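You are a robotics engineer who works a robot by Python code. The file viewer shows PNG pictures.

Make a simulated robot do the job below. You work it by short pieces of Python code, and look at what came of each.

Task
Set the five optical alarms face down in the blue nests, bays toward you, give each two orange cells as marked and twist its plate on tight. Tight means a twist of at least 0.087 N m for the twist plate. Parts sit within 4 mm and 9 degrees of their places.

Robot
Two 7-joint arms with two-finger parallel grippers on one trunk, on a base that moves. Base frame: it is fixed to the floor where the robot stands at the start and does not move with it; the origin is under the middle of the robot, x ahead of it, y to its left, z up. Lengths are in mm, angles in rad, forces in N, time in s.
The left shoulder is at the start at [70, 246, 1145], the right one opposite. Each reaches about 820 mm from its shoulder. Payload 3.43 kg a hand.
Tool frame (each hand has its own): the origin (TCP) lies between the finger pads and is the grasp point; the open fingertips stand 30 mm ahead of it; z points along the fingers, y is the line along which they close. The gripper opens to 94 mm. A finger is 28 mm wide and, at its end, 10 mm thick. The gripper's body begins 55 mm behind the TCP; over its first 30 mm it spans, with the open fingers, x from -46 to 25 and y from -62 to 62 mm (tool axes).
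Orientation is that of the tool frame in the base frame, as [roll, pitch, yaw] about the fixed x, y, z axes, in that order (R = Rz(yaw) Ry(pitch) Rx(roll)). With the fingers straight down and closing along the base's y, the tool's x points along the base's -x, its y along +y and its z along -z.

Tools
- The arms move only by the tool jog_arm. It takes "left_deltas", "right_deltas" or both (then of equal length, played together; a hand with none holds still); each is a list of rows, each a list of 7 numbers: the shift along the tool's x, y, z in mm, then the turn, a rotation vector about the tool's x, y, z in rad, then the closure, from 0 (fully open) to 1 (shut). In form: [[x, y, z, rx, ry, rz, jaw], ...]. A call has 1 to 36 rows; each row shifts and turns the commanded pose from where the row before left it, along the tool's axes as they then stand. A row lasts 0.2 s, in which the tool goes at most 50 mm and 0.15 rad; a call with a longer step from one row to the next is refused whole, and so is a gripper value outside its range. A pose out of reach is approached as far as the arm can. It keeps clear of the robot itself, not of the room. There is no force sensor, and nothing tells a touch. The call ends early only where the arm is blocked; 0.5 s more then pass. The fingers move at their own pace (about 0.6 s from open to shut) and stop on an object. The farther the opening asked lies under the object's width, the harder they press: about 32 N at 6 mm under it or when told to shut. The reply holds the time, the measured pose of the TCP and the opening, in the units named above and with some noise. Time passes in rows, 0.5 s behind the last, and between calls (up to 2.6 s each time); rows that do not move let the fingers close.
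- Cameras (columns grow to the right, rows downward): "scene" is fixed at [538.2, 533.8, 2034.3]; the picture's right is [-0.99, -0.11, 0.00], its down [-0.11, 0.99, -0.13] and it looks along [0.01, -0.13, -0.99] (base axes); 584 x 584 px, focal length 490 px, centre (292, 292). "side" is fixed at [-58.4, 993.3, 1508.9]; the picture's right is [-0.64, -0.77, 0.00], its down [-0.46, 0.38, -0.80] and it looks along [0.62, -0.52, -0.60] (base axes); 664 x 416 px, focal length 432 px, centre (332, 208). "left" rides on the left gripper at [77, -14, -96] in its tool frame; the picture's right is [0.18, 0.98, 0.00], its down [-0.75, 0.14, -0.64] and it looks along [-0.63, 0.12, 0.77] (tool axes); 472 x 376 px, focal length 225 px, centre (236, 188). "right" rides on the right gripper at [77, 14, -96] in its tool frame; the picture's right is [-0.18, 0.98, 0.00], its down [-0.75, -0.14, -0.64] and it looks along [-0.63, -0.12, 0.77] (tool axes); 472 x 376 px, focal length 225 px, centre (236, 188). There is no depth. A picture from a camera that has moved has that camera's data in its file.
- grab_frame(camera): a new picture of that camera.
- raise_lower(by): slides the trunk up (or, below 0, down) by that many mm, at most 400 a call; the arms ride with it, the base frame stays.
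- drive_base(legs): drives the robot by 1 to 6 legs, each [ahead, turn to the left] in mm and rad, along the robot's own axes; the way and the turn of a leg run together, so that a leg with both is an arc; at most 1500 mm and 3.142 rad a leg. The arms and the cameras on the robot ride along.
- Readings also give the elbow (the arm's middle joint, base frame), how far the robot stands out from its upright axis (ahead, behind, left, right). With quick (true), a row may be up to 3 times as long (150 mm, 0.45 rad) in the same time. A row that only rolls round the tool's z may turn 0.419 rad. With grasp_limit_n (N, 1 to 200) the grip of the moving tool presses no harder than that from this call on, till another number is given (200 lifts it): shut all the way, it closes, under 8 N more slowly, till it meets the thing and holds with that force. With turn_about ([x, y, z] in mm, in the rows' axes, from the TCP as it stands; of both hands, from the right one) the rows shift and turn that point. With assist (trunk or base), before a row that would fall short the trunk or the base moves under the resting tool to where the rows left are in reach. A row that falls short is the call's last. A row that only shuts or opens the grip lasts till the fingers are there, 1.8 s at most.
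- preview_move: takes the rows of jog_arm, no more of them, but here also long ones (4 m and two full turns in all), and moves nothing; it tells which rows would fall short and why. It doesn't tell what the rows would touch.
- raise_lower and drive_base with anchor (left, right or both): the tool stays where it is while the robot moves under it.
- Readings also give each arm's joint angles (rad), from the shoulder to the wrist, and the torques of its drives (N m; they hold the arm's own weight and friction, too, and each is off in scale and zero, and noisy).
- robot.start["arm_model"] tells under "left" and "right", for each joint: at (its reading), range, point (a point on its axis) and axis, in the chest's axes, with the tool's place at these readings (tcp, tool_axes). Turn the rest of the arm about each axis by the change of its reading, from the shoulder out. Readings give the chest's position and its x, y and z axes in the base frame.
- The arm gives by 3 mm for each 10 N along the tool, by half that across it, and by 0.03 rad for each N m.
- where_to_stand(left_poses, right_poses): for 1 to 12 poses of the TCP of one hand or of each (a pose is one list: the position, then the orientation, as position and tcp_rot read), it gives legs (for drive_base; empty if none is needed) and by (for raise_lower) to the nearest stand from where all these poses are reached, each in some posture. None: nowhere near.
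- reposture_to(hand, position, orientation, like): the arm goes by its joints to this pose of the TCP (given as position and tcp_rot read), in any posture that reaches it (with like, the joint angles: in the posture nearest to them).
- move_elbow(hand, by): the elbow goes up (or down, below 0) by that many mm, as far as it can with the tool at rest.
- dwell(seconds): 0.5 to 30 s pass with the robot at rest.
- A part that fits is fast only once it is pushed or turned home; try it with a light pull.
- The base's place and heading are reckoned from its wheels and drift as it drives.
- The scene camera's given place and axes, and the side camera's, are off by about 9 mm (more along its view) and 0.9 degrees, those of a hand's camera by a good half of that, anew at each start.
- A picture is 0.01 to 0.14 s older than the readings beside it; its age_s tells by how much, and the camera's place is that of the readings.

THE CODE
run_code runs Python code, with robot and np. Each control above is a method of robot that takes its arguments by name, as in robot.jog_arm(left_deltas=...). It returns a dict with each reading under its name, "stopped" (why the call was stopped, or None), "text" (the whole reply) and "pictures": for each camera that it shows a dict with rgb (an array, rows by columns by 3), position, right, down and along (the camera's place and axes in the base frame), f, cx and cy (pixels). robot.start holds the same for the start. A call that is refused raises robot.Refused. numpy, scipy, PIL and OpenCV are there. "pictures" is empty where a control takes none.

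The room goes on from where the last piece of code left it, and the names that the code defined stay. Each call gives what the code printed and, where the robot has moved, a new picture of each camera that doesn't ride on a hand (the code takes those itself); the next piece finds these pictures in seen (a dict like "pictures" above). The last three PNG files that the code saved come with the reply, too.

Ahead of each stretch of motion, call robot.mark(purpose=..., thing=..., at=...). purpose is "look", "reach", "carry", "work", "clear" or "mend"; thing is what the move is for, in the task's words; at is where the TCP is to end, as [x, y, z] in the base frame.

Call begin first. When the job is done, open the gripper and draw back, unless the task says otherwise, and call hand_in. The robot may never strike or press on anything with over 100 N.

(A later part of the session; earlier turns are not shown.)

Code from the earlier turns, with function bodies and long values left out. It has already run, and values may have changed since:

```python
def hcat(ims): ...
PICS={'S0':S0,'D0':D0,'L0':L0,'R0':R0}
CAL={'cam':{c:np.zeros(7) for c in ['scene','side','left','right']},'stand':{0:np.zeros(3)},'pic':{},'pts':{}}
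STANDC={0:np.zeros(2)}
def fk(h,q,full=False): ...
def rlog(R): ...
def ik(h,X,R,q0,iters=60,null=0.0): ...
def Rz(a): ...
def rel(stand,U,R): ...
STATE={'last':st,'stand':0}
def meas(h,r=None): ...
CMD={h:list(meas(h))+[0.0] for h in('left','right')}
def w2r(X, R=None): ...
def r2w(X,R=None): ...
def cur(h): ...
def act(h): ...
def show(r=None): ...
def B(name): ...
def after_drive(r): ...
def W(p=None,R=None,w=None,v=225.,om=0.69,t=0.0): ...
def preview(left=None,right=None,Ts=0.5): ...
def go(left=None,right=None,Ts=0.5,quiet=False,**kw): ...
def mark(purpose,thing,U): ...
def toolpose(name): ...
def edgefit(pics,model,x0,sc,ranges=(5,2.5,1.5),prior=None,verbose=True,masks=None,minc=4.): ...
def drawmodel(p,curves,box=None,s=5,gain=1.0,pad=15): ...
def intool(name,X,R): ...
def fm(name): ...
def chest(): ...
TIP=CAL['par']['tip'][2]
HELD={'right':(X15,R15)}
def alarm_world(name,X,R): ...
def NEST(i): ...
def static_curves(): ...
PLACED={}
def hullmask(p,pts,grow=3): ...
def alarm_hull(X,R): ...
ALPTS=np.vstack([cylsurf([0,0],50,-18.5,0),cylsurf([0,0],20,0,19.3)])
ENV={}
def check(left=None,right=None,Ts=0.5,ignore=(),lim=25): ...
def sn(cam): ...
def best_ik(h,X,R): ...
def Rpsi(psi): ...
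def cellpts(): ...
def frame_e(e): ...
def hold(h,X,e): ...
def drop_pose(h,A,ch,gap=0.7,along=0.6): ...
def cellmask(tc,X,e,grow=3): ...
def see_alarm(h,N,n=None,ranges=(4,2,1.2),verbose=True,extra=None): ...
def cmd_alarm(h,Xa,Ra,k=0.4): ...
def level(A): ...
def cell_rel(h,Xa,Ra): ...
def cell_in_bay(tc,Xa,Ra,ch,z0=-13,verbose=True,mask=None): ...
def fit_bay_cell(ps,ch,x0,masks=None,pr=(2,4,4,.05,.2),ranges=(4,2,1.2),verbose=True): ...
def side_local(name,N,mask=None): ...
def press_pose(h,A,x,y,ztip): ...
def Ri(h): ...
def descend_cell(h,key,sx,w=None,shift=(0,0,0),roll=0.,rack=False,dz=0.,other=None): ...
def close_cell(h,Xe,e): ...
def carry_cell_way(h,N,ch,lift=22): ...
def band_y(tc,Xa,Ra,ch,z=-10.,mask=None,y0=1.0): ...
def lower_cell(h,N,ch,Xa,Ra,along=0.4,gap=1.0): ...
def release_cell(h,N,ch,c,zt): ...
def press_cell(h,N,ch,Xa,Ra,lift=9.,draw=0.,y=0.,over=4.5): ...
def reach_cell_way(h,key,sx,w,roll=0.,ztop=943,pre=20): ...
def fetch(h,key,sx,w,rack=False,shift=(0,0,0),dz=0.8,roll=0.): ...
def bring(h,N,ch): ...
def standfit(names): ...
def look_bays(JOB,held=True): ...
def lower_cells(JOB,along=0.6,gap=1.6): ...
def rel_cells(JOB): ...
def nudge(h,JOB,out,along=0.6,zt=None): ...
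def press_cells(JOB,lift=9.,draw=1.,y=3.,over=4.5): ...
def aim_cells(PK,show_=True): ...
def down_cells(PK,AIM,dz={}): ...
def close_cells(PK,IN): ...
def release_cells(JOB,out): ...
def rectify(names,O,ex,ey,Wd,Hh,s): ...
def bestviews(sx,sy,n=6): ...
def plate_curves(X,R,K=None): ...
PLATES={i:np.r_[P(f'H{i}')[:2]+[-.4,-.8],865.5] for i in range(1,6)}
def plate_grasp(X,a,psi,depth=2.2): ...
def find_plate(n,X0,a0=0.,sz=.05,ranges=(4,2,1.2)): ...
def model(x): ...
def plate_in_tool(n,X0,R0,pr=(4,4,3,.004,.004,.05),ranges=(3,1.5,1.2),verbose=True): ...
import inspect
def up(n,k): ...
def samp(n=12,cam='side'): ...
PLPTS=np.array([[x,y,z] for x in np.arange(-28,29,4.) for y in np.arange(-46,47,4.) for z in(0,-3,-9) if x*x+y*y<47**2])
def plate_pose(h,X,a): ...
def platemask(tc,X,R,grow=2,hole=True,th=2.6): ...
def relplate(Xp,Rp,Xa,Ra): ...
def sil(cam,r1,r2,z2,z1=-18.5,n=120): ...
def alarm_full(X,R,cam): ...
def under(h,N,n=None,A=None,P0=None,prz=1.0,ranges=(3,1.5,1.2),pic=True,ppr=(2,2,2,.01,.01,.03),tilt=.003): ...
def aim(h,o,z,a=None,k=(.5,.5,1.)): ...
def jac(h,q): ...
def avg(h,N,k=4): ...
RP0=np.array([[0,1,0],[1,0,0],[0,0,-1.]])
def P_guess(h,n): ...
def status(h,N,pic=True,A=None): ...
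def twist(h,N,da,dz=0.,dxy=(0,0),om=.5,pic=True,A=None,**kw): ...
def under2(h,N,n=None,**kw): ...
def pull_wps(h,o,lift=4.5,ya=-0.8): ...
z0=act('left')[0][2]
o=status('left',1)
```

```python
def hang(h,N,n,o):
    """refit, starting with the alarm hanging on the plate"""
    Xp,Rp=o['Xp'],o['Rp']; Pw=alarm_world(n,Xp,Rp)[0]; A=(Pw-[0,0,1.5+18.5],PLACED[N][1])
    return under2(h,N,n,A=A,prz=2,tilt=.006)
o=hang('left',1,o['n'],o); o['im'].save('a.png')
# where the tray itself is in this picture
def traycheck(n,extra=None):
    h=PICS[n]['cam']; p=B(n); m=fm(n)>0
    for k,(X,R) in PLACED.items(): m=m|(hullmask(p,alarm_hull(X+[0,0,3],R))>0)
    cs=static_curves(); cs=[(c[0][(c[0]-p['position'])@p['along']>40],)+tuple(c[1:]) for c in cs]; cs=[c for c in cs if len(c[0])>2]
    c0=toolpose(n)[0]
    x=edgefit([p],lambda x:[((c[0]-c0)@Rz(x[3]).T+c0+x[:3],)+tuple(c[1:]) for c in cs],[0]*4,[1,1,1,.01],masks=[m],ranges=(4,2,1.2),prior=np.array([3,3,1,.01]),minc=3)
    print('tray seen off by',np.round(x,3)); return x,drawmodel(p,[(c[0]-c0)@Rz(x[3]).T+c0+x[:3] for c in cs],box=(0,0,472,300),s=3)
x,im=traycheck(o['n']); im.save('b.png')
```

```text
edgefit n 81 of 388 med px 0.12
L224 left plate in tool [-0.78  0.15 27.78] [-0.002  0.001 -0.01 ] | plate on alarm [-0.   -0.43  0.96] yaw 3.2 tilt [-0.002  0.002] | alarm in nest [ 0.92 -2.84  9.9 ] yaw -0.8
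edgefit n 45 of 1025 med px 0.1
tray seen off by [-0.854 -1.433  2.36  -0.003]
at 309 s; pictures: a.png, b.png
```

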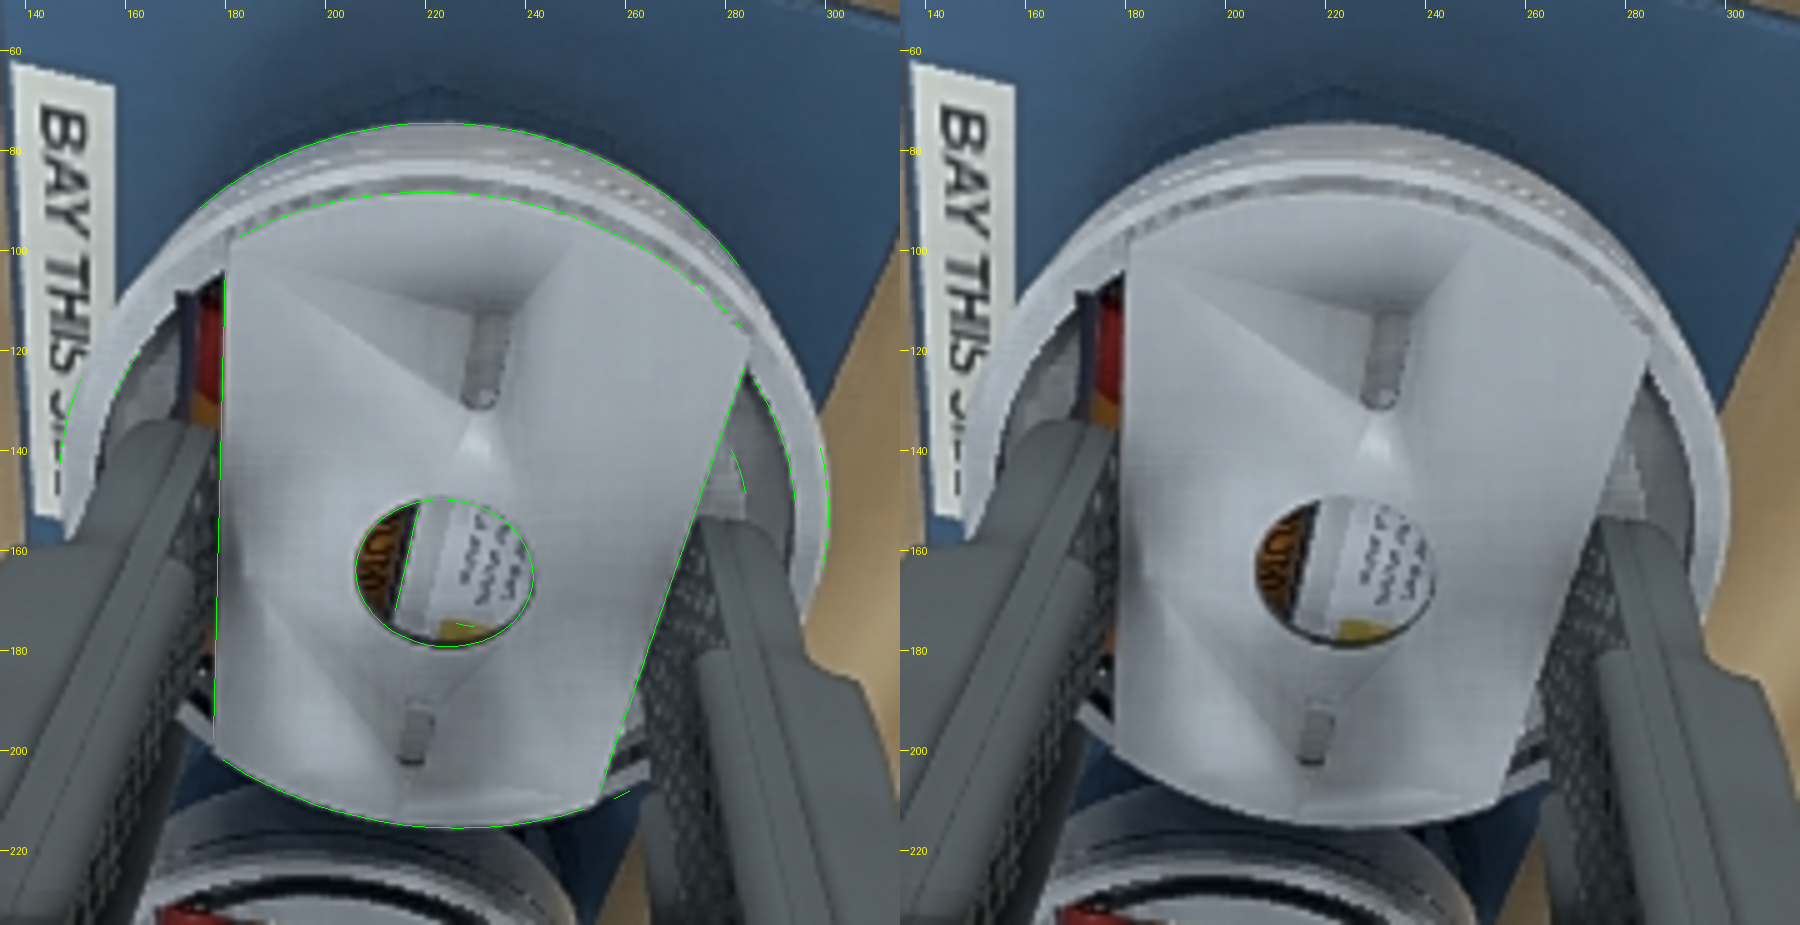

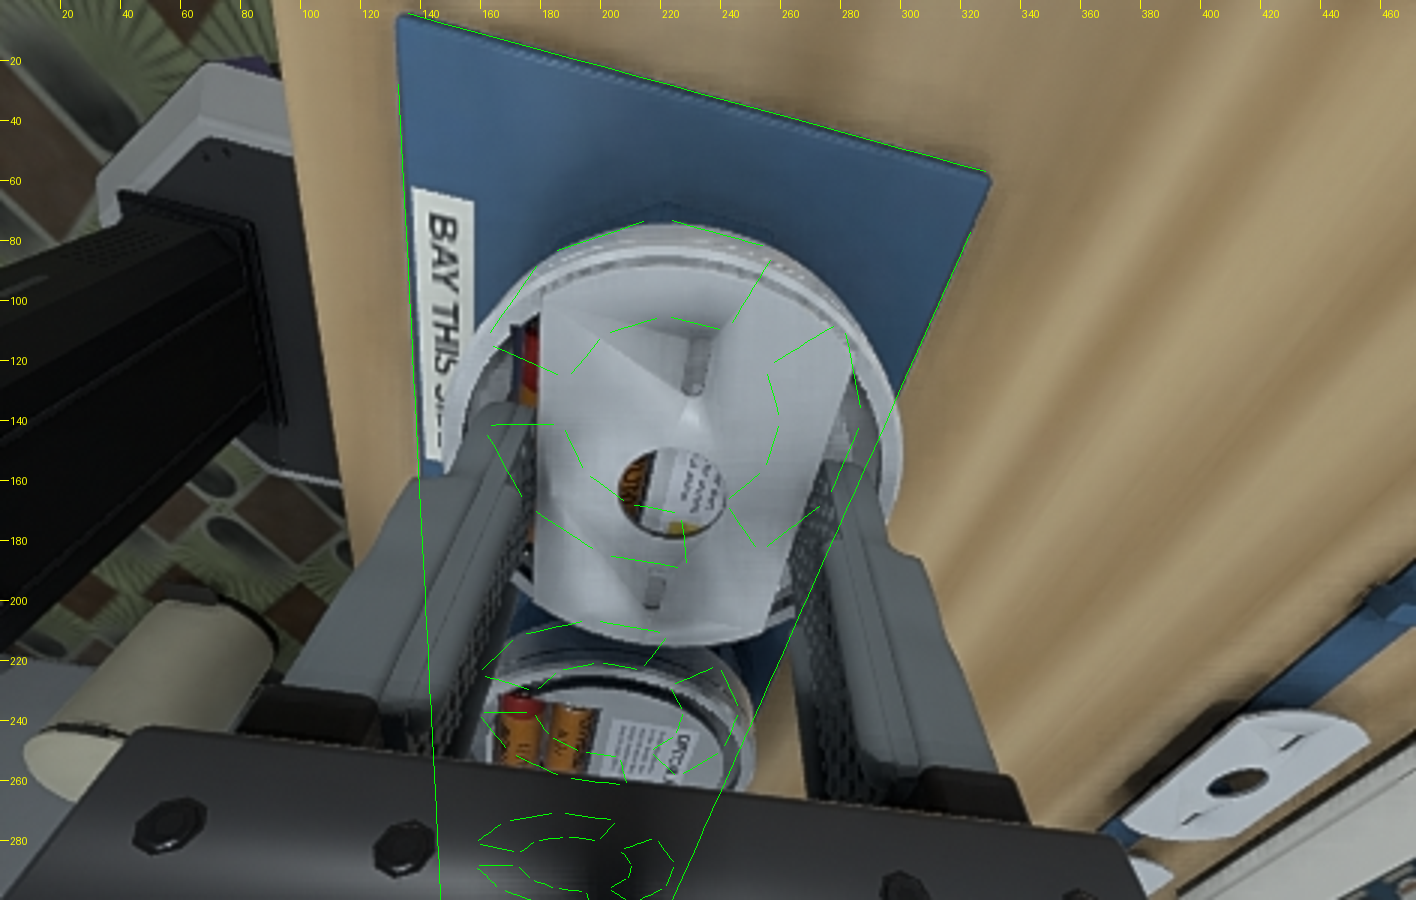

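```python
print({k:np.round(r2w(np.r_[v,0]),0) for k,v in STANDC.items()},chest(),CAL['stand'])
print(PLATES)
ub,vb,hd,zc=chest() if len(chest())==4 else (166,174,-.02,1145)
for st in[(166,174,-.02,1145),(180,174,.035,1145),(190,174,.02,1145)]:
    s=''
    for h,nm,U,ps in[('left','H2',(822,390,893),-90),('left','H3',(822,275,893),-90),('left','N2',(562,391,927),-45),('left','N2',(562,391,927),-100),('left','N3',(562,276,927),-45),('right','H4',(822,161,893),90),('right','H5',(822,46,893),90),('right','N4',(562,161,927),135),('right','N4',(562,161,927),80),('right','N5',(562,46,927),135),('right','N5',(562,46,927),80)]:
        sc,q=best_ik(h,*rel(st,U,Rpsi(ps))); s+=f' {nm}:{sc:.2f}(q4 {q[3]:.2f})'
    print(st,s)
```

```text
{0: array([ 1., -2.,  0.]), 1: array([234., 191.,   0.]), 2: array([281., 201.,   0.]), 3: array([166., 174.,   0.])} (array([ 166.87592618,  173.85687683, 1146.1       ]), array([[ 0.99973031,  0.02253352,  0.00018309],
       [-0.02253352,  0.99973031,  0.00025783],
       [-0.0002    , -0.0002    ,  1.        ]])) {0: array([0., 0., 0.]), 1: array([-1.8798225 ,  3.4251738 ,  0.00764721]), 2: array([-1.62079764,  4.15213634,  0.01220034]), 3: array([-1.00663849, -0.07687894,  0.01194153])}
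{1: array([822.16814576, 505.44105208, 865.5       ]), 2: array([822.03078274, 390.36693986, 865.5       ]), 3: array([822.10477468, 275.16683769, 865.5       ]), 4: array([822.08793636, 160.08142605, 865.5       ]), 5: array([822.04119436,  45.05160791, 865.5       ])}
(166, 174, -0.02, 1145)  H2:0.67(q4 0.92) H3:0.51(q4 0.76) N2:0.26(q4 2.26) N2:0.26(q4 2.26) N3:0.37(q4 2.14) H4:-0.16(q4 0.35) H5:0.46(q4 0.71) N4:0.59(q4 1.93) N4:0.59(q4 1.93) N5:0.37(q4 2.14) N5:0.37(q4 2.14)
(180, 174, 0.035, 1145)  H2:0.68(q4 0.93) H3:0.50(q4 0.75) N2:0.26(q4 2.26) N2:0.26(q4 2.26) N3:0.37(q4 2.14) H4:0.37(q4 0.62) H5:0.73(q4 0.98) N4:0.49(q4 2.03) N4:0.49(q4 2.03) N5:0.27(q4 2.25) N5:0.27(q4 2.25)
(190, 174, 0.02, 1145)  H2:0.79(q4 1.04) H3:0.60(q4 0.89) N2:0.21(q4 2.31) N2:0.21(q4 2.31) N3:0.32(q4 2.19) H4:0.40(q4 0.70) H5:0.76(q4 1.03) N4:0.47(q4 2.04) N4:0.47(q4 2.04) N5:0.25(q4 2.27) N5:0.25(q4 2.27)
at 309 s; pictures: none, as the robot has not moved
```

```python
Xc,Rc=cur('left'); Xd=Xc+[-.4,1.5,-4.8]
mark('work','twist plate',Xd)
r=go([W(Xd,v=15)],Ts=.3,quiet=True); o=status('left',1,A=(NEST(1)+[0,-1.7,4.6],PLACED[1][1]))
assert o['A'][0][2]-NEST(1)[2]<5.8
def plated(N):
    X=PLACED[N][0]; ENV[f'placed{N}']=np.vstack([X+ALPTS@PLACED[N][1].T,X+[0,0,20]+PLPTS[PLPTS[:,2]==0]])
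HELD['left']=None; plated(1)
H2=np.array([822,389.5,865.5])
wl=[W(w=68,t=.35),W(Xd+[0,0,25],v=110),W([760,410,950],Rpsi(-90),w=70),W(H2+[0,0,TIP+20],v=170)]
check(wl); r=preview(wl)
```

```text
left psi cmd -88.0 err [1.4 0.2 0. ] [-0.0009 -0.0026 -0.0028] w 57.2 tq [6.8, -9.07, 7.43, -0.78, 0.07, 0.09, -0.03] t 309.6
edgefit n 80 of 388 med px 0.13
L225 left plate in tool [-0.76  0.15 27.76] [-0.002  0.001 -0.01 ] | plate on alarm [-0.05 -0.35  1.33] yaw 3.0 tilt [-0.004  0.001] | alarm in nest [ 0.75 -1.7   4.95] yaw -0.6
rows 13 
  l-nest1: 0:22 1:23 
  l-placed1: 0:1 1:1 2:4 3:13 4:21 5:22 
  l-plate2: 11:22 12:19
13 rows: every row is in reach
at 310 s; pictures: scene, side, a.png
```

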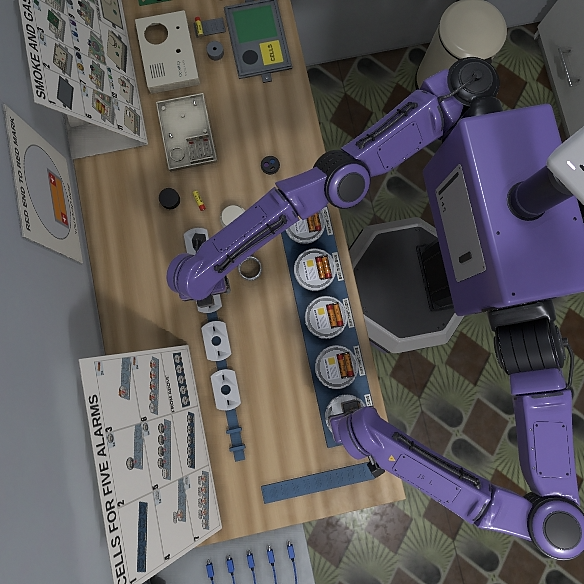

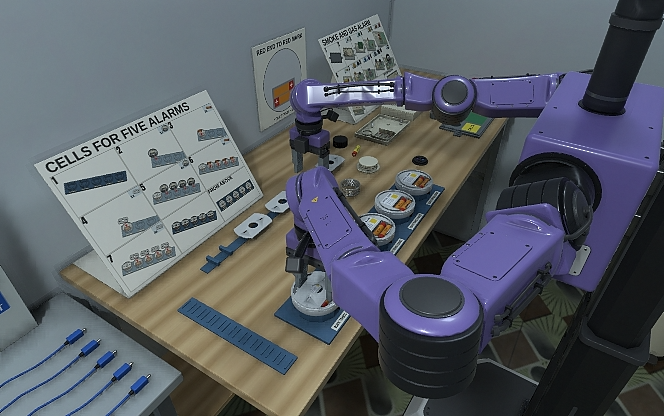

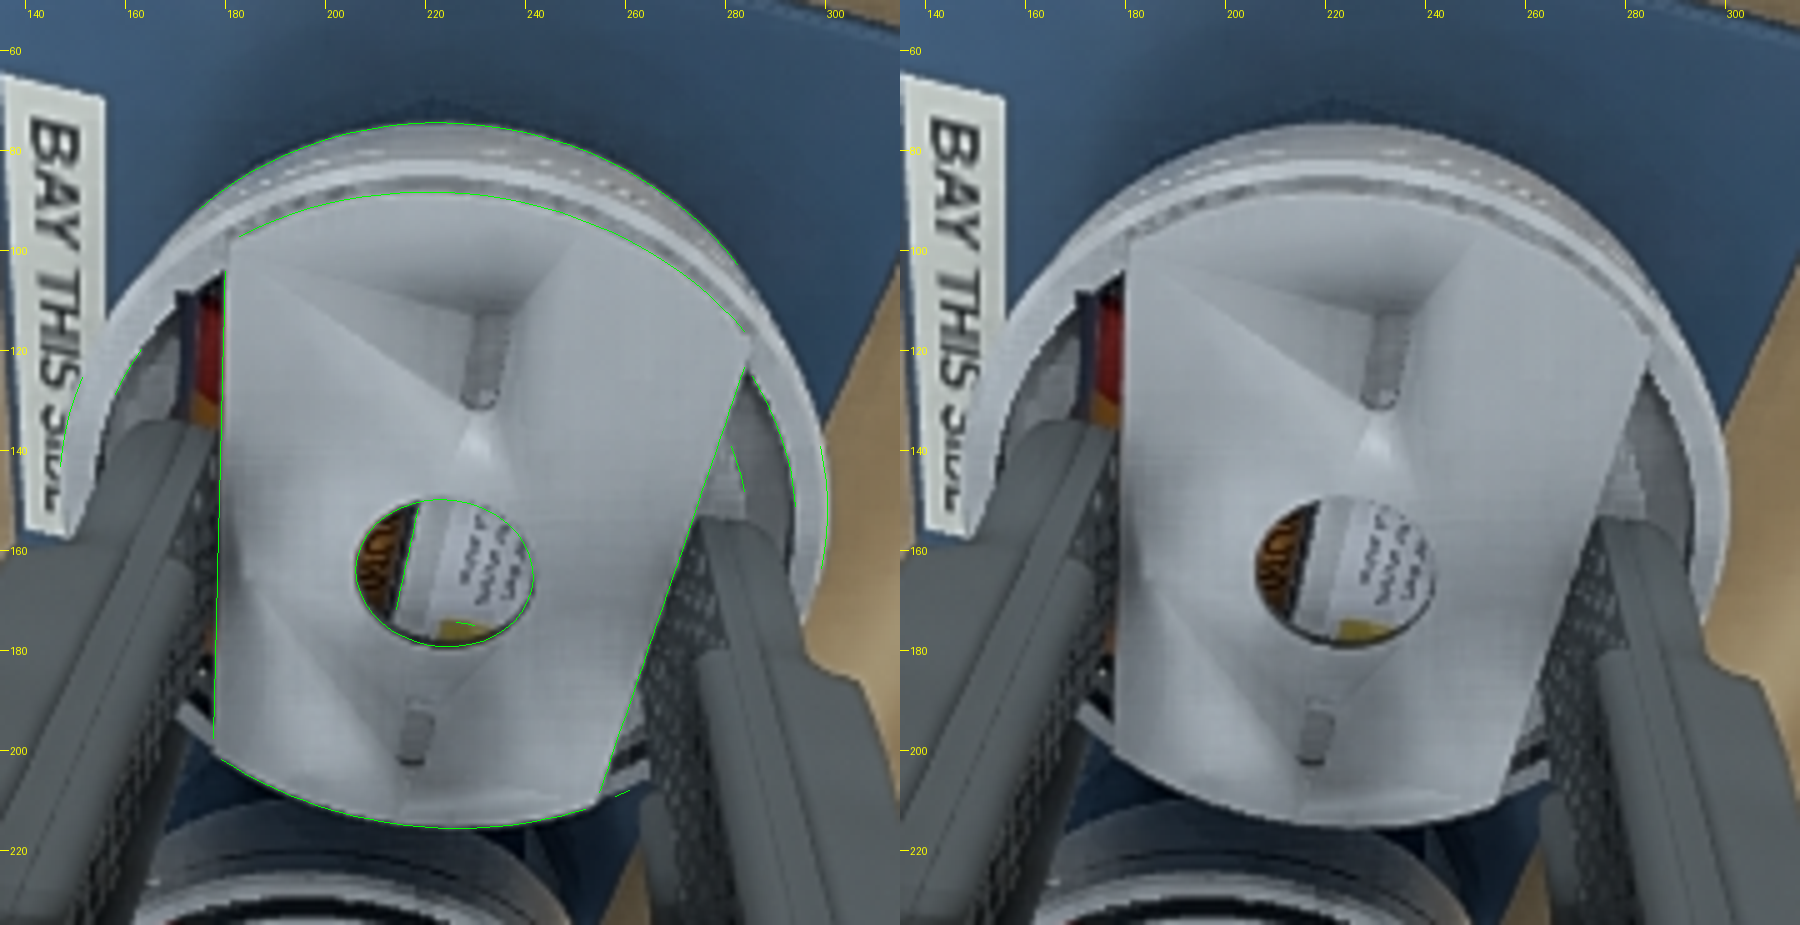

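```python
mark('clear','twist plate',Xd+[0,0,25])
r=go([W(Xd+[0,0,.6],w=66,t=.1),W(t=.2)],Ts=.1,quiet=True)
print(r['left_grip_width'])
mark('reach','twist plate',H2+[0,0,TIP-1.5])
wl=[W(Xd+[0,0,27],v=110),W([760,410,950],Rpsi(-90),w=70),W(H2+[0,0,TIP+20],v=170)]
r=go(wl)
nl=sn('left'); nr=sn('right')
xl=find_plate(nl,PLATES[2],sz=2); xr=find_plate(nr,PLATES[4],sz=2); print(np.round(xl,2),np.round(xr,2))
r=robot.drive_base(legs=[[22,0.04]],anchor='both'); print(r['text']); after_drive(r); show()
nl2=sn('left'); nr2=sn('right')
xl2=find_plate(nl2,xl[:3],xl[3],sz=2,ranges=(7,3,1.2)); xr2=find_plate(nr2,xr[:3],xr[3],sz=2,ranges=(7,3,1.2)); print(np.round(xl2,2),np.round(xr2,2))
hcat([drawmodel(B(nl2),plate_curves(xl2[:3],Rz(xl2[3])),box=(100,30,380,260),s=3),drawmodel(B(nr2),plate_curves(xr2[:3],Rz(xr2[3])),box=(100,30,380,260),s=3)]).save('a.png')
```

```text
66.1
left bench [824.3 387.4 912.9] err [ 2.2 -2.1 -1.8] [-0.002  0.006  0.   ] w 70.0 q [ 1.8   0.36  0.88  0.92 -0.57 -1.49 -0.73] elb [ 517.  495. 1192.]
right bench [810.4 159.4 917.9] err [-0.2  0.2  1.5] [0. 0. 0.] w 70.0 q [ 1.57 -0.35  0.77  0.16 -0.24 -1.75 -0.6 ] elb [ 498.   38. 1123.]
t 313.4 stopped None chest [106.9, 216.1, 1147.5]
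edgefit n 184 of 180 med px 0.12
edgefit n 167 of 180 med px 0.13
[821.26 387.74 865.38  -0.  ] [820.82 160.79 866.62   0.  ]
time_s: 314.9
left_position: [674.3, 614.0, 914.6]
left_tcp_rot: [-3.137, 0.001, 1.863]
left_grip_width: 70.0
left_joint angles: [1.805, 0.363, 0.881, 0.927, -0.572, -1.489, -0.731]
left_joint torques: [19.39, -1.4, 5.38, -3.95, -0.02, -0.01, 0.05]
left_elbow: [350.4, 627.4, 1193.3]
right_position: [727.0, 391.9, 917.3]
right_tcp_rot: [3.14, -0.002, -1.273]
right_grip_width: 70.0
right_joint angles: [1.515, -0.391, 0.777, 0.033, -0.234, -1.81, -0.607]
right_joint torques: [19.85, 0.89, -0.31, -5.36, -0.01, -0.05, 0.08]
right_elbow: [455.3, 194.9, 1112.6]
trunk travel left (down, up): [-727.0, 113.0]
robot x, y, heading: [108.8, 215.0, 0.276]
stands out: [714.0, 272.0, 406.0, 317.0]
chest position: [109.1, 216.3, 1147.1]
chest axes: [[0.9617, 0.2741, -0.0002], [-0.2741, 0.9617, -0.0001], [0.0001, 0.0002, 1.0]]
cut short: leg 1
left bench [825.1 389.1 914.6] err [0. 0. 0.] [0. 0. 0.] w 70.0 q [ 1.8   0.36  0.88  0.93 -0.57 -1.49 -0.73] elb [ 519.  496. 1193.]
right bench [810.8 161.3 917.3] err [0. 0. 0.] [0. 0. 0.] w 70.0 q [ 1.52 -0.39  0.78  0.03 -0.23 -1.81 -0.61] elb [ 493.   52. 1113.]
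t 314.9 stopped None chest [109.1, 216.3, 1147.1]
edgefit n 184 of 180 med px 0.13
edgefit n 170 of 180 med px 0.13
[821.77 388.01 866.4    0.  ] [820.72 160.35 866.06   0.  ]
at 315 s; pictures: scene, side, a.png
```

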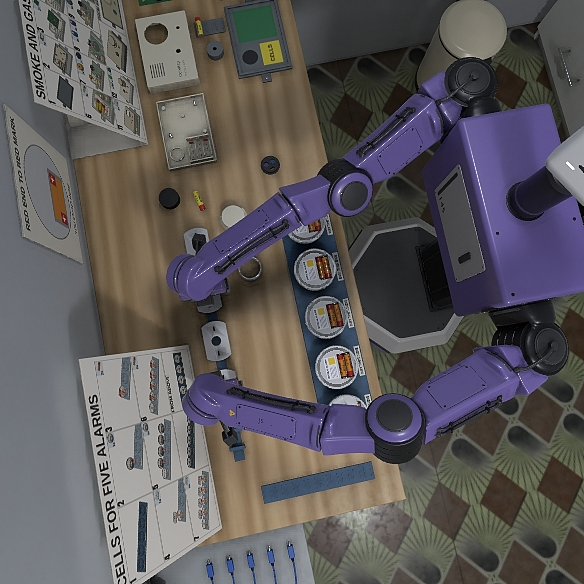

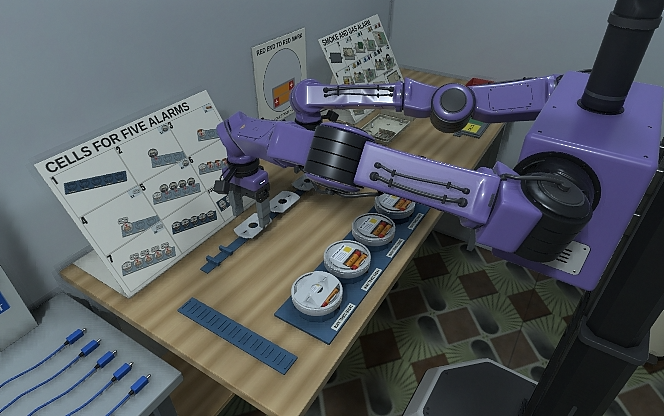

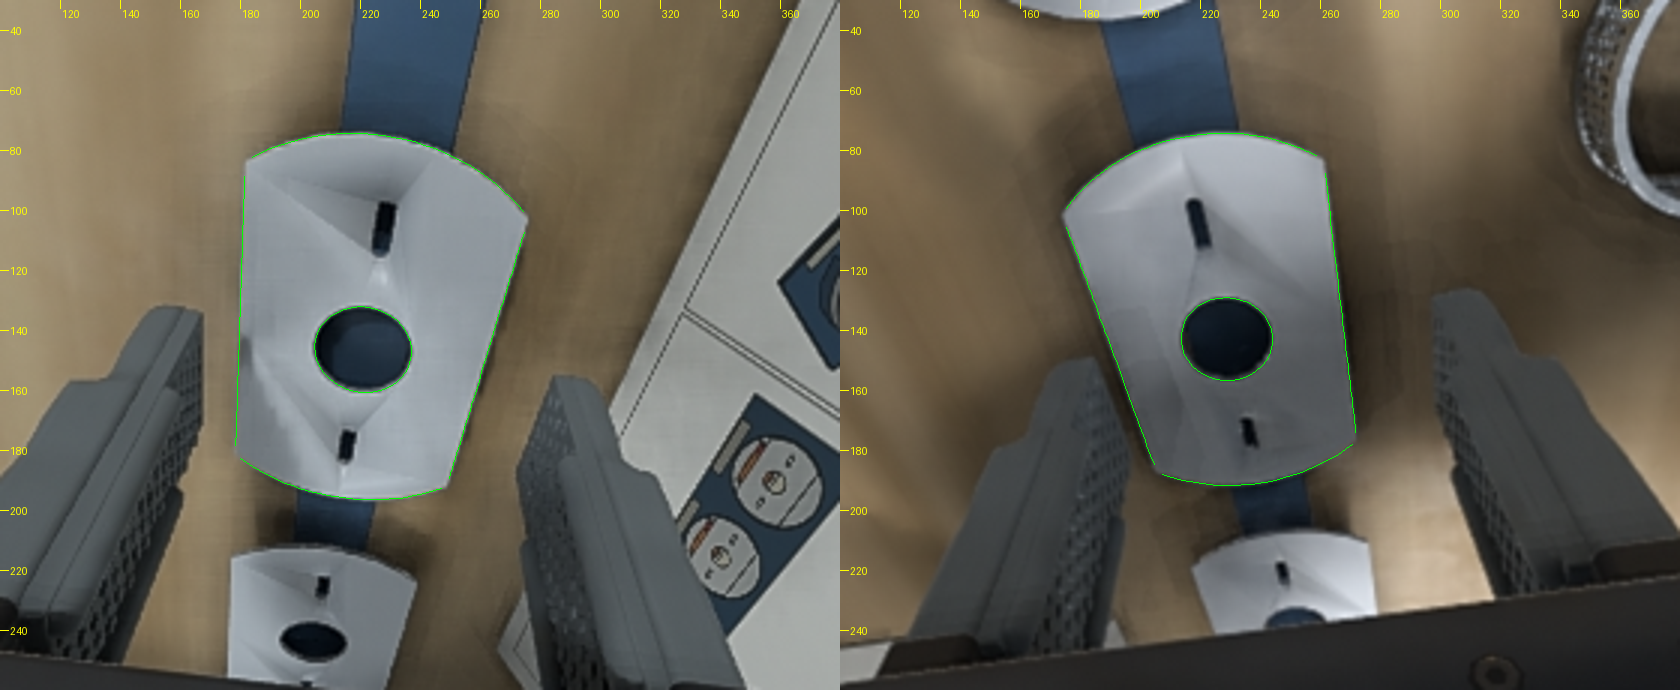

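```python
mark('reach','twist plate',[821,160.5,894])
r=robot.drive_base(legs=[[26,0.0]],anchor='left'); print([l for l in r['text'].split('\n') if 'cut' in l or 'heading' in l],r['stopped']); after_drive(r); show()
nl2=sn('left'); nr2=sn('right')
xl2=find_plate(nl2,xl[:3],xl[3],sz=2,ranges=(7,3,1.2)); xr2=find_plate(nr2,xr[:3],xr[3],sz=2,ranges=(7,3,1.2)); print(np.round(xl2,2),np.round(xr2,2))
hcat([drawmodel(B(nl2),plate_curves(xl2[:3],Rz(xl2[3])),box=(100,30,380,260),s=3),drawmodel(B(nr2),plate_curves(xr2[:3],Rz(xr2[3])),box=(100,30,380,260),s=3)]).save('a.png')
```

```text
['robot x, y, heading: [133.0, 222.7, 0.278]'] None
left bench [824.7 388.9 915.1] err [0. 0. 0.] [0. 0. 0.] w 70.0 q [ 1.88  0.44  0.84  1.13 -0.62 -1.42 -0.67] elb [ 536.  521. 1213.]
right bench [837.  157.4 917.5] err [0. 0. 0.] [0. 0. 0.] w 70.0 q [ 1.52 -0.39  0.78  0.03 -0.23 -1.81 -0.61] elb [ 520.   51. 1113.]
t 316.3 stopped None chest [133.0, 223.0, 1147.9]
edgefit n 184 of 180 med px 0.13
edgefit n 156 of 180 med px 0.15
[821.8  387.84 866.34   0.  ] [820.55 159.36 866.71  -0.  ]
at 316 s; pictures: scene, side, a.png
```

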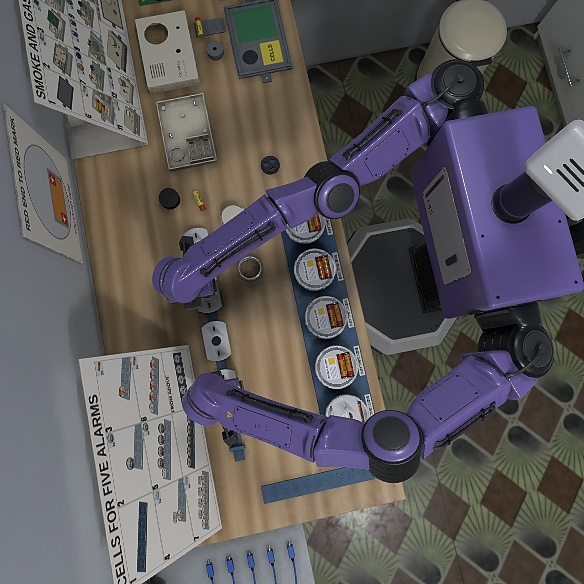

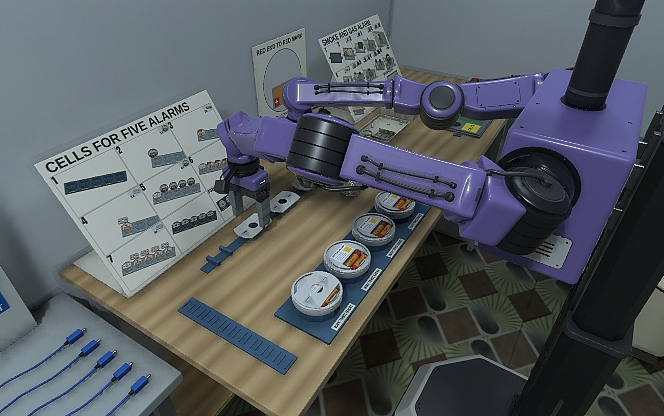

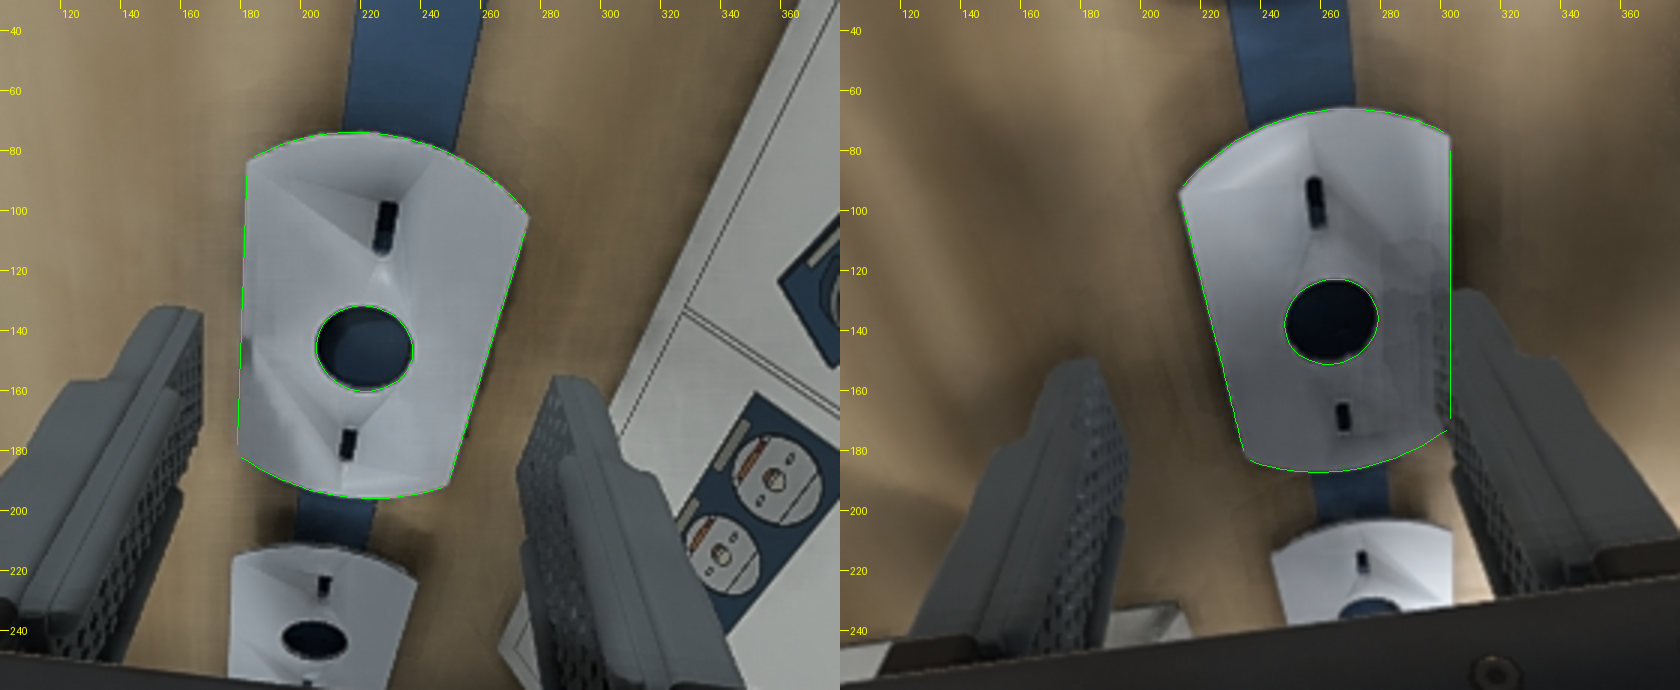

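```python
PS={'left':-90,'right':90}
def plate_now(h,X0w=None,P0=None,a0=0.):
    n=sn(h)
    if P0 is None: P0=intool(n,np.array(X0w,float),Rz(a0)); 
    X,R=P0
    if (R@RP0)[0,0]<0: R=R@Rz(np.pi)
    Xp,Rp,tc=plate_in_tool(n,X,R,ranges=(4,2,1.2),verbose=False)
    print(n,h,'plate in tool',np.round(Xp,2),np.round(rlog(Rp@RP0),3),'w',STATE['last'][h+'_grip_width'])
    return dict(n=n,Xp=Xp,Rp=Rp,tc=tc,im=drawmodel(tc,plate_curves(Xp,Rp),box=(130,50,340,240),s=4))
def to_plate(h,q,z,k=(.5,.5,1)):
    Xc,Rc=cur(h); Xm,Rm=act(h); e=Xm-Xc; Pw=Xm+Rm@q['Xp']; M=Rm@q['Rp']; a=np.arctan2(M[1,0],M[0,0]); a=(a+np.pi/2)%np.pi-np.pi/2
    return Pw+[0,0,z]-np.array(k)*e,Rz(a)@Rpsi(PS[h])
ql=plate_now('left',xl2[:3]); qr=plate_now('right',xr2[:3])
Xl,Rl=to_plate('left',ql,30); Xr,Rr=to_plate('right',qr,30); print(Xl,Xr)
wl=[W(Xl+[0,0,.3],Rl,v=60)]; wr=[W(Xr+[0,0,14],Rr,v=50),W(Xr+[0,0,.5],v=50)]
r=preview(wl,wr); assert 'every row' in r['text']
r=go(wl,wr)
ql=plate_now('left',xl2[:3]); qr=plate_now('right',xr2[:3]); hcat([ql['im'],qr['im']]).save('a.png')
```

```text
L232 left plate in tool [ 0.42 -2.73 48.19] [-0.002  0.001 -0.005] w 70.0
R233 right plate in tool [-0.34 15.77 51.4 ] [0.002 0.002 0.002] w 70.0
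[821.83824225 389.25740992 896.91801081] [821.10547646 157.5935822  896.12123581]
6 rows: right hand would fall short: row 2, 3 (row 2: joint 2, 4 at its end (1 is at the shoulder); short by 4.0 mm and 0.0 rad; another posture of the arm reaches the last pose; with assist the robot looks for a place from which the rows are in reach)
Traceback (most recent call last):
  File "code194", line 16, in <module>
    r=preview(wl,wr); assert 'every row' in r['text']
                             ^^^^^^^^^^^^^^^^^^^^^^^^
AssertionError
at 316 s; pictures: scene, side
```

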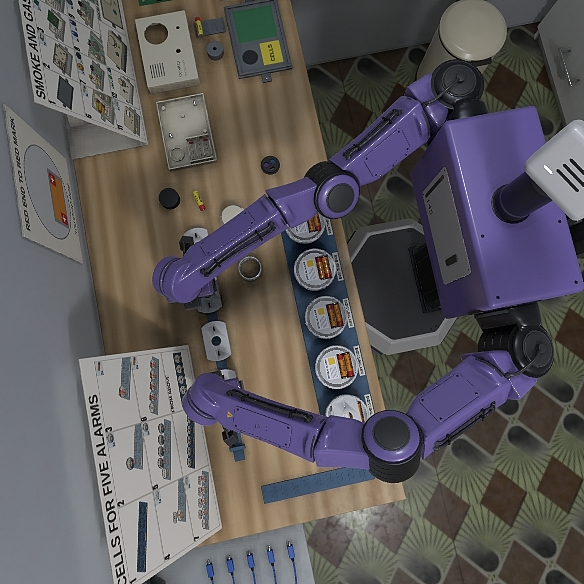

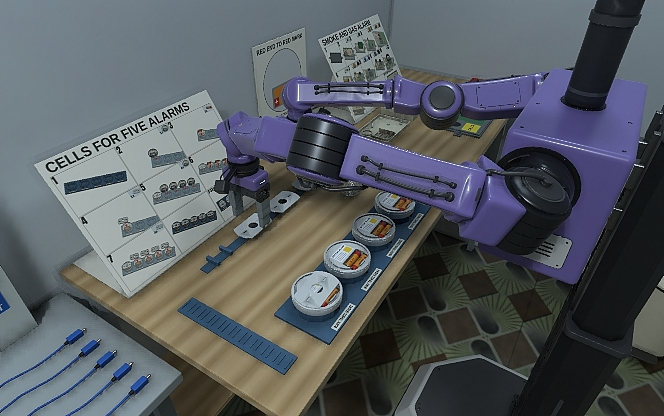

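```python
U0,R0_=cur('right')
for d in([-16,0,0],[-16,0,-7],[-16,0,-20],[-16,0,10],[-25,0,0],[-8,0,0],[-16,-6,-5]):
    p1,R1=w2r(U0+d,R0_); p,R=CMD['right'][:2]
    row=[float(x) for x in np.r_[R.T@(p1-p),0,0,0,CMD['right'][2]]]
    print(d,robot.preview_move(right_deltas=[row])['text'])
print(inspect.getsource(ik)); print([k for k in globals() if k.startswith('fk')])
```

```text
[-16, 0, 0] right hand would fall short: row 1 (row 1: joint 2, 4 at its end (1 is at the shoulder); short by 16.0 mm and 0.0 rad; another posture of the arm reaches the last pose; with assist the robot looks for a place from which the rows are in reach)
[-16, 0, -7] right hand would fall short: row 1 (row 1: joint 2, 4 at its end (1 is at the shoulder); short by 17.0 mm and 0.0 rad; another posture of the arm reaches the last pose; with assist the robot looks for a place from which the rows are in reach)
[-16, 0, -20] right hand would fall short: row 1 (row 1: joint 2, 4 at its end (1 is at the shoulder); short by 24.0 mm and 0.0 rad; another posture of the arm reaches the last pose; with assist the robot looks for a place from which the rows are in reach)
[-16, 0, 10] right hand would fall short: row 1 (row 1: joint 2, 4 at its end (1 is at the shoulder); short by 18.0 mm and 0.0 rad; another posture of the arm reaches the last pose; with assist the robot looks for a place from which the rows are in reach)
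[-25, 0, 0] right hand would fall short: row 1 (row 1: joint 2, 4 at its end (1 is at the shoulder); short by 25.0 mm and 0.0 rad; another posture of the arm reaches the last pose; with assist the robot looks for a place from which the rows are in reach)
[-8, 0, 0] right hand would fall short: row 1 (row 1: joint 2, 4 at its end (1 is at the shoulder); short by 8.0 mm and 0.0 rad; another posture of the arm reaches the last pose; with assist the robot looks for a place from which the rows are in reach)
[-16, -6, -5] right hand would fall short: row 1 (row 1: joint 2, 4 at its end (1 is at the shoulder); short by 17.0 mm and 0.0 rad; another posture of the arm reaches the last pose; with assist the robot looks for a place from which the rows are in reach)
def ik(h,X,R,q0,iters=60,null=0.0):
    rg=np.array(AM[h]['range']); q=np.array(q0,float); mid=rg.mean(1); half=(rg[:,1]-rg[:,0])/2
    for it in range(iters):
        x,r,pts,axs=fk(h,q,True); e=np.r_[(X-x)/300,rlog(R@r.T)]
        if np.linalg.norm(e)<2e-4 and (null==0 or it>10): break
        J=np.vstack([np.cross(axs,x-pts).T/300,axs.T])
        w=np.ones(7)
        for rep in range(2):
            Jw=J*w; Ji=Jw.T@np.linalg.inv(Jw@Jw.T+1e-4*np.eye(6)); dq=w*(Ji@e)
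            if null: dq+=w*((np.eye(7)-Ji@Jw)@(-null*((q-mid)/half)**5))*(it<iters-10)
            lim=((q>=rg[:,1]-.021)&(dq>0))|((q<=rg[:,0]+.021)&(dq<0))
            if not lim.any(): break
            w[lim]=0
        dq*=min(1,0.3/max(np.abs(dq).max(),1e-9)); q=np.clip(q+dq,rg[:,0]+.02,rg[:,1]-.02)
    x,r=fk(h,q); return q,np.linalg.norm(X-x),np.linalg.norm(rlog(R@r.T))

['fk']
at 316 s; pictures: scene, side
```

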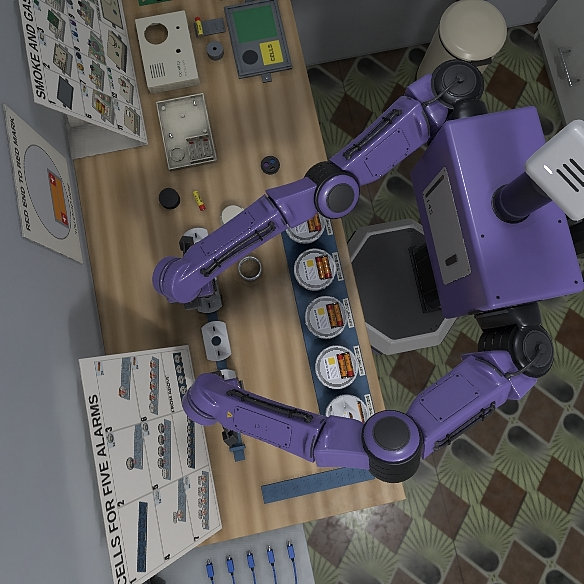

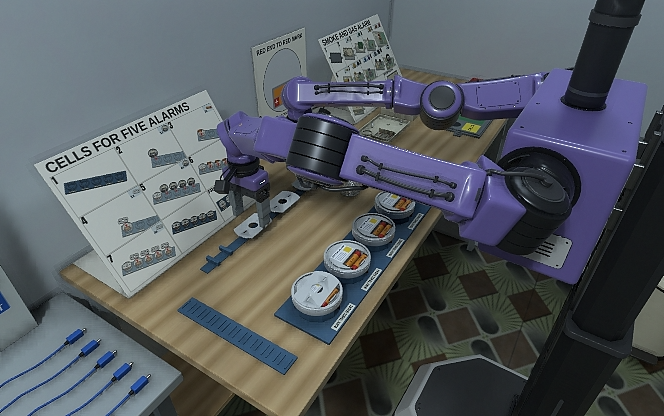

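```python
r=STATE['last']; q0=np.array(r['right_joint angles']); Cp=np.array(r['chest position']); Ca=np.array(r['chest axes']).T
Xt=np.array([821.1,158.5,916.]); p1,R1=w2r(Xt,Rr)
x0,r0=fk('right',q0); off=Ca.T@(meas('right')[0]-Cp)-x0; print('model offset',np.round(off,1))
for seed in([1.7,-.15,.76,.65,-.45,-1.55,-.55],[1.75,-.1,.85,.7,-.5,-1.5,-.5]):
    q1,e1,e2=ik('right',Ca.T@(p1-Cp)-off,Ca.T@R1,np.array(seed),80); print(np.round(q1,3),e1,e2)
    for s in np.linspace(0,1,9):
        x,rr=fk('right',q0+(q1-q0)*s); U,Rw=r2w(Cp+Ca@(x+off),Ca@rr); print('  ',np.round(U,1),np.round(rlog(Rw@Rr.T),3))
from scipy.spatial.transform import Rotation as Rot_
print(Rot_.from_matrix(R1).as_euler('xyz'),r['right_tcp_rot'])
```

```text
model offset [ 0.2 -1.  -0.9]
[ 1.749 -0.162  0.834  0.649 -0.377 -1.542 -0.501] 0.018758173299255283 2.8560884385643465e-05
   [837.  157.3 917.5] [-0.002  0.001 -0.   ]
   [837.9 157.4 916.1] [-0.006  0.001 -0.002]
   [838.1 157.3 915. ] [-0.009  0.002 -0.004]
   [837.4 157.3 914.3] [-0.011  0.002 -0.005]
   [835.9 157.4 913.9] [-0.011  0.002 -0.005]
   [833.5 157.5 913.9] [-0.011  0.002 -0.005]
   [830.2 157.7 914.2] [-0.008  0.001 -0.004]
   [826.1 158.  914.9] [-0.005  0.001 -0.002]
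   [821.1 158.5 916. ] [-0. -0.  0.]
[ 1.732 -0.148  0.892  0.649 -0.435 -1.56  -0.481] 0.008802429805346372 9.592163994433361e-06
   [837.  157.3 917.5] [-0.002  0.001 -0.   ]
   [837.7 156.2 915. ] [-0.008  0.004 -0.005]
   [837.6 155.4 913.2] [-0.012  0.007 -0.008]
   [836.8 155.  912. ] [-0.014  0.008 -0.01 ]
   [835.2 154.9 911.5] [-0.015  0.008 -0.011]
   [832.9 155.2 911.6] [-0.013  0.008 -0.01 ]
   [829.8 155.9 912.4] [-0.011  0.006 -0.008]
   [825.8 157.  913.9] [-0.006  0.004 -0.005]
   [821.1 158.5 916. ] [ 0. -0.  0.]
[ 3.14159265  0.         -1.27653846] [3.14, -0.002, -1.275]
at 316 s; pictures: none, as the robot has not moved
```

```python
Xt=np.array([821.1,158.5,918.]); p1,R1=w2r(Xt,Rr)
q1,e1,e2=ik('right',Ca.T@(p1-Cp)-off,Ca.T@R1,np.array([1.7,-.15,.76,.65,-.45,-1.55,-.55]),80)
r=robot.reposture_to(hand='right',position=[float(x) for x in p1],orientation=[float(x) for x in Rot_.from_matrix(R1).as_euler('xyz')],like=[float(x) for x in q1])
STATE['last']=r; print(r['stopped']); CMD['right'][0],CMD['right'][1]=meas('right'); show()
qr=plate_now('right',xr2[:3]); ql=plate_now('left',xl2[:3])
Xl,Rl=to_plate('left',ql,30); Xr,Rr=to_plate('right',qr,30); print(Xl,Xr)
wl=[W(Xl+[0,0,.3],Rl,v=50)]; wr=[W(Xr+[0,0,.3],Rr,v=50)]
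r=preview(wl,wr); assert 'every row' in r['text'] and np.hypot(*qr['Xp'][:2])<6
r=go(wl,wr)
ql=plate_now('left',xl2[:3]); qr=plate_now('right',xr2[:3]); hcat([ql['im'],qr['im']]).save('a.png')
```

```text
None
left bench [825.1 388.6 914.6] err [ 0.4 -0.2 -0.5] [ 0.     0.002 -0.   ] w 70.0 q [ 1.89  0.44  0.84  1.13 -0.62 -1.42 -0.67] elb [ 533.  518. 1211.]
right bench [821.  159.4 919.2] err [0. 0. 0.] [0. 0. 0.] w 70.0 q [ 1.79 -0.18  0.75  0.67 -0.29 -1.51 -0.53] elb [ 543.   -6. 1185.]
t 317.8 stopped None chest [134.2, 223.5, 1144.1]
R234 right plate in tool [-0.7   0.79 51.52] [-0.002  0.002 -0.001] w 70.0
L235 left plate in tool [ 0.77 -3.18 47.53] [-0.005  0.004 -0.004] w 70.0
[821.52016189 389.49330283 897.58265096] [820.35586042 159.85503358 897.67652696]
5 rows: every row is in reach
left bench [822.1 391.2 896.3] err [ 0.6  1.7 -1.6] [-0.001  0.005 -0.004] w 70.0 q [ 1.87  0.45  0.83  1.15 -0.64 -1.38 -0.68] elb [ 533.  519. 1207.]
right bench [820.1 159.6 896.8] err [-0.3 -0.3 -1.2] [0.007 0.004 0.   ] w 70.0 q [ 1.75 -0.18  0.74  0.65 -0.3  -1.48 -0.55] elb [ 541.   -7. 1174.]
t 319.3 stopped None chest [134.4, 223.5, 1144.1]
L236 left plate in tool [-1.53  0.29 30.41] [-0.004  0.    -0.004] w 70.0
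R237 right plate in tool [ 0.34 -0.51 30.2 ] [0.005 0.012 0.001] w 70.0
at 319 s; pictures: scene, side, a.png
```

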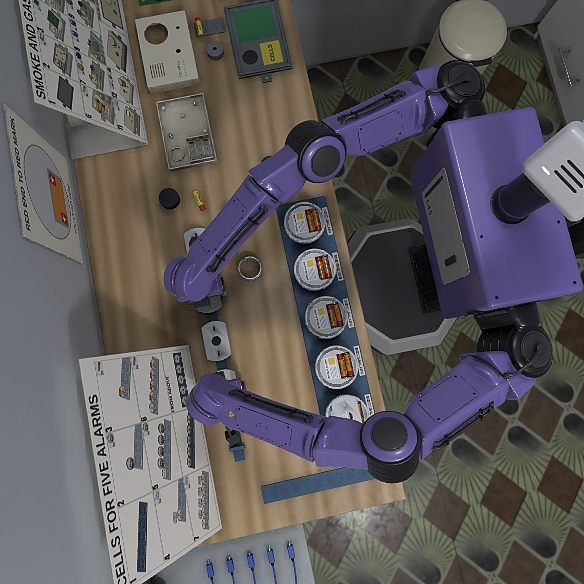

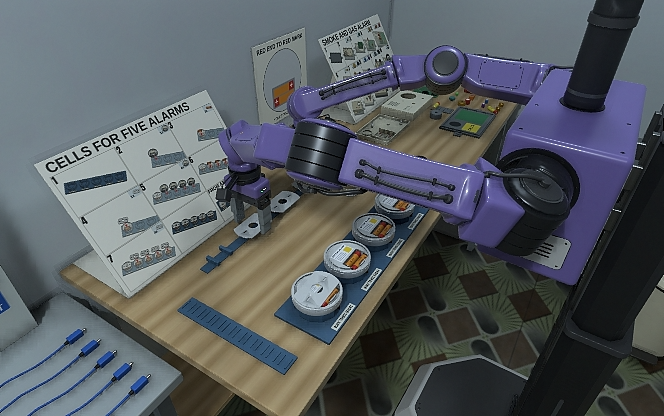

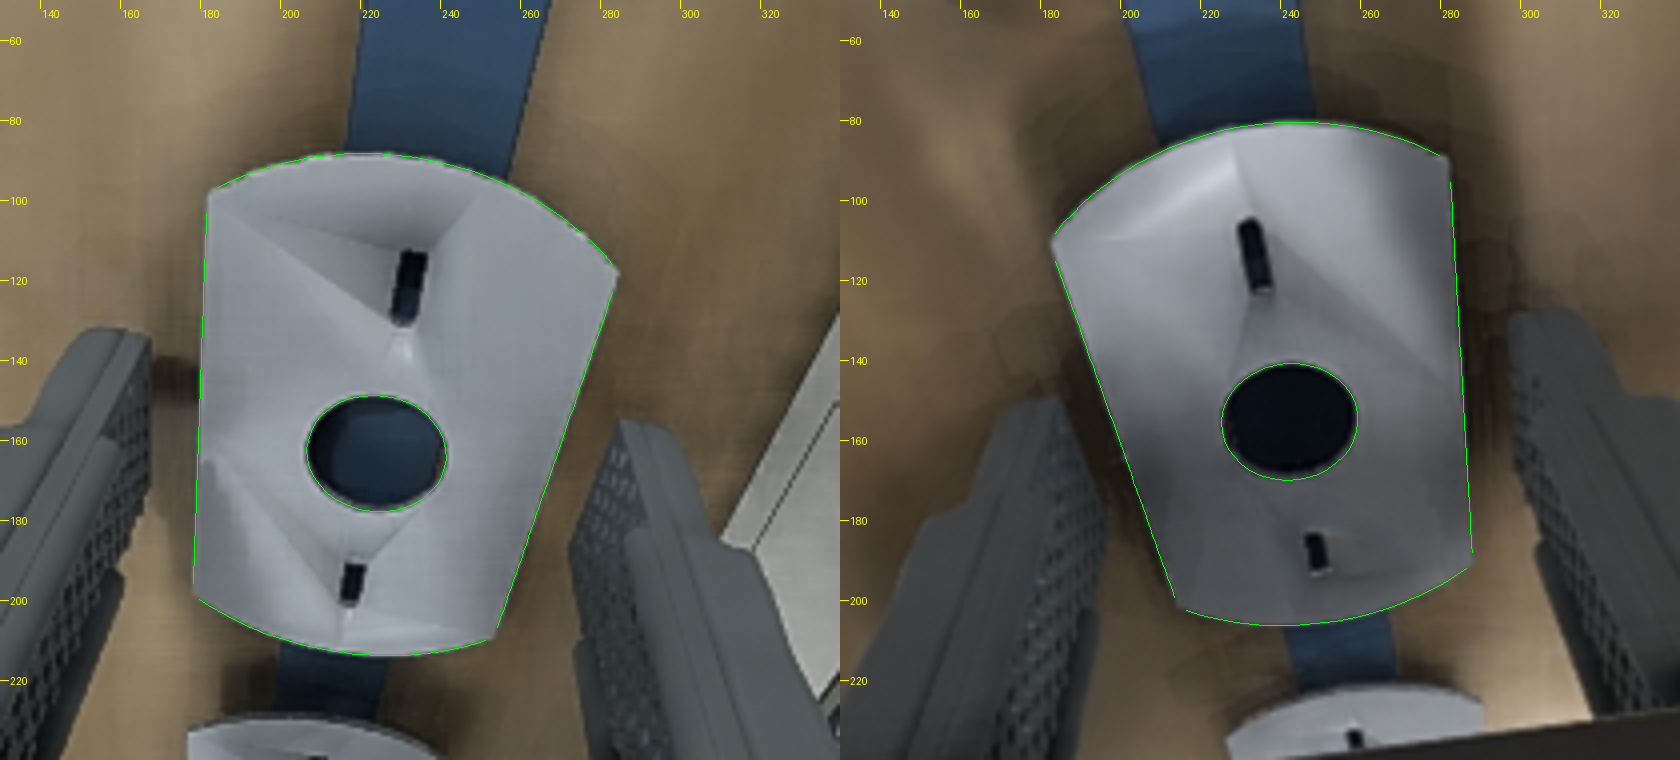

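```python
Xl,Rl=to_plate('left',ql,27.75,k=(1,1,1)); Xr,Rr=to_plate('right',qr,27.75,k=(1,1,1)); print(Xl-cur('left')[0],Xr-cur('right')[0])
r=go([W(Xl,w=63,v=15)],[W(Xr,w=63,v=15)],Ts=.3)
ql=plate_now('left',P0=(np.array([0,0,27.8]),ql['Rp'])); qr=plate_now('right',P0=(np.array([0,0,27.8]),qr['Rp'])); hcat([ql['im'],qr['im']]).save('a.png')
```

```text
[ 0.14912595 -1.56230322 -2.65449792] [ 0.39784126 -0.1268658  -2.45415308]
left bench [821.3 388.4 892.6] err [-0.3  0.5 -2.6] [-0.002  0.004  0.002] w 63.2 q [ 1.86  0.44  0.83  1.14 -0.64 -1.37 -0.68] elb [ 534.  515. 1206.]
right bench [821.2 160.5 893.1] err [ 0.4  0.8 -2.4] [ 0.005  0.006 -0.003] w 63.5 q [ 1.74 -0.19  0.73  0.65 -0.3  -1.48 -0.55] elb [ 542.   -6. 1170.]
t 320.5 stopped None chest [134.2, 223.4, 1144.1]
L238 left plate in tool [ 0.72  0.2  26.81] [-0.006  0.003  0.001] w 63.2
R239 right plate in tool [ 0.43 -0.76 27.38] [0.005 0.01  0.001] w 63.5
at 320 s; pictures: scene, side, a.png
```

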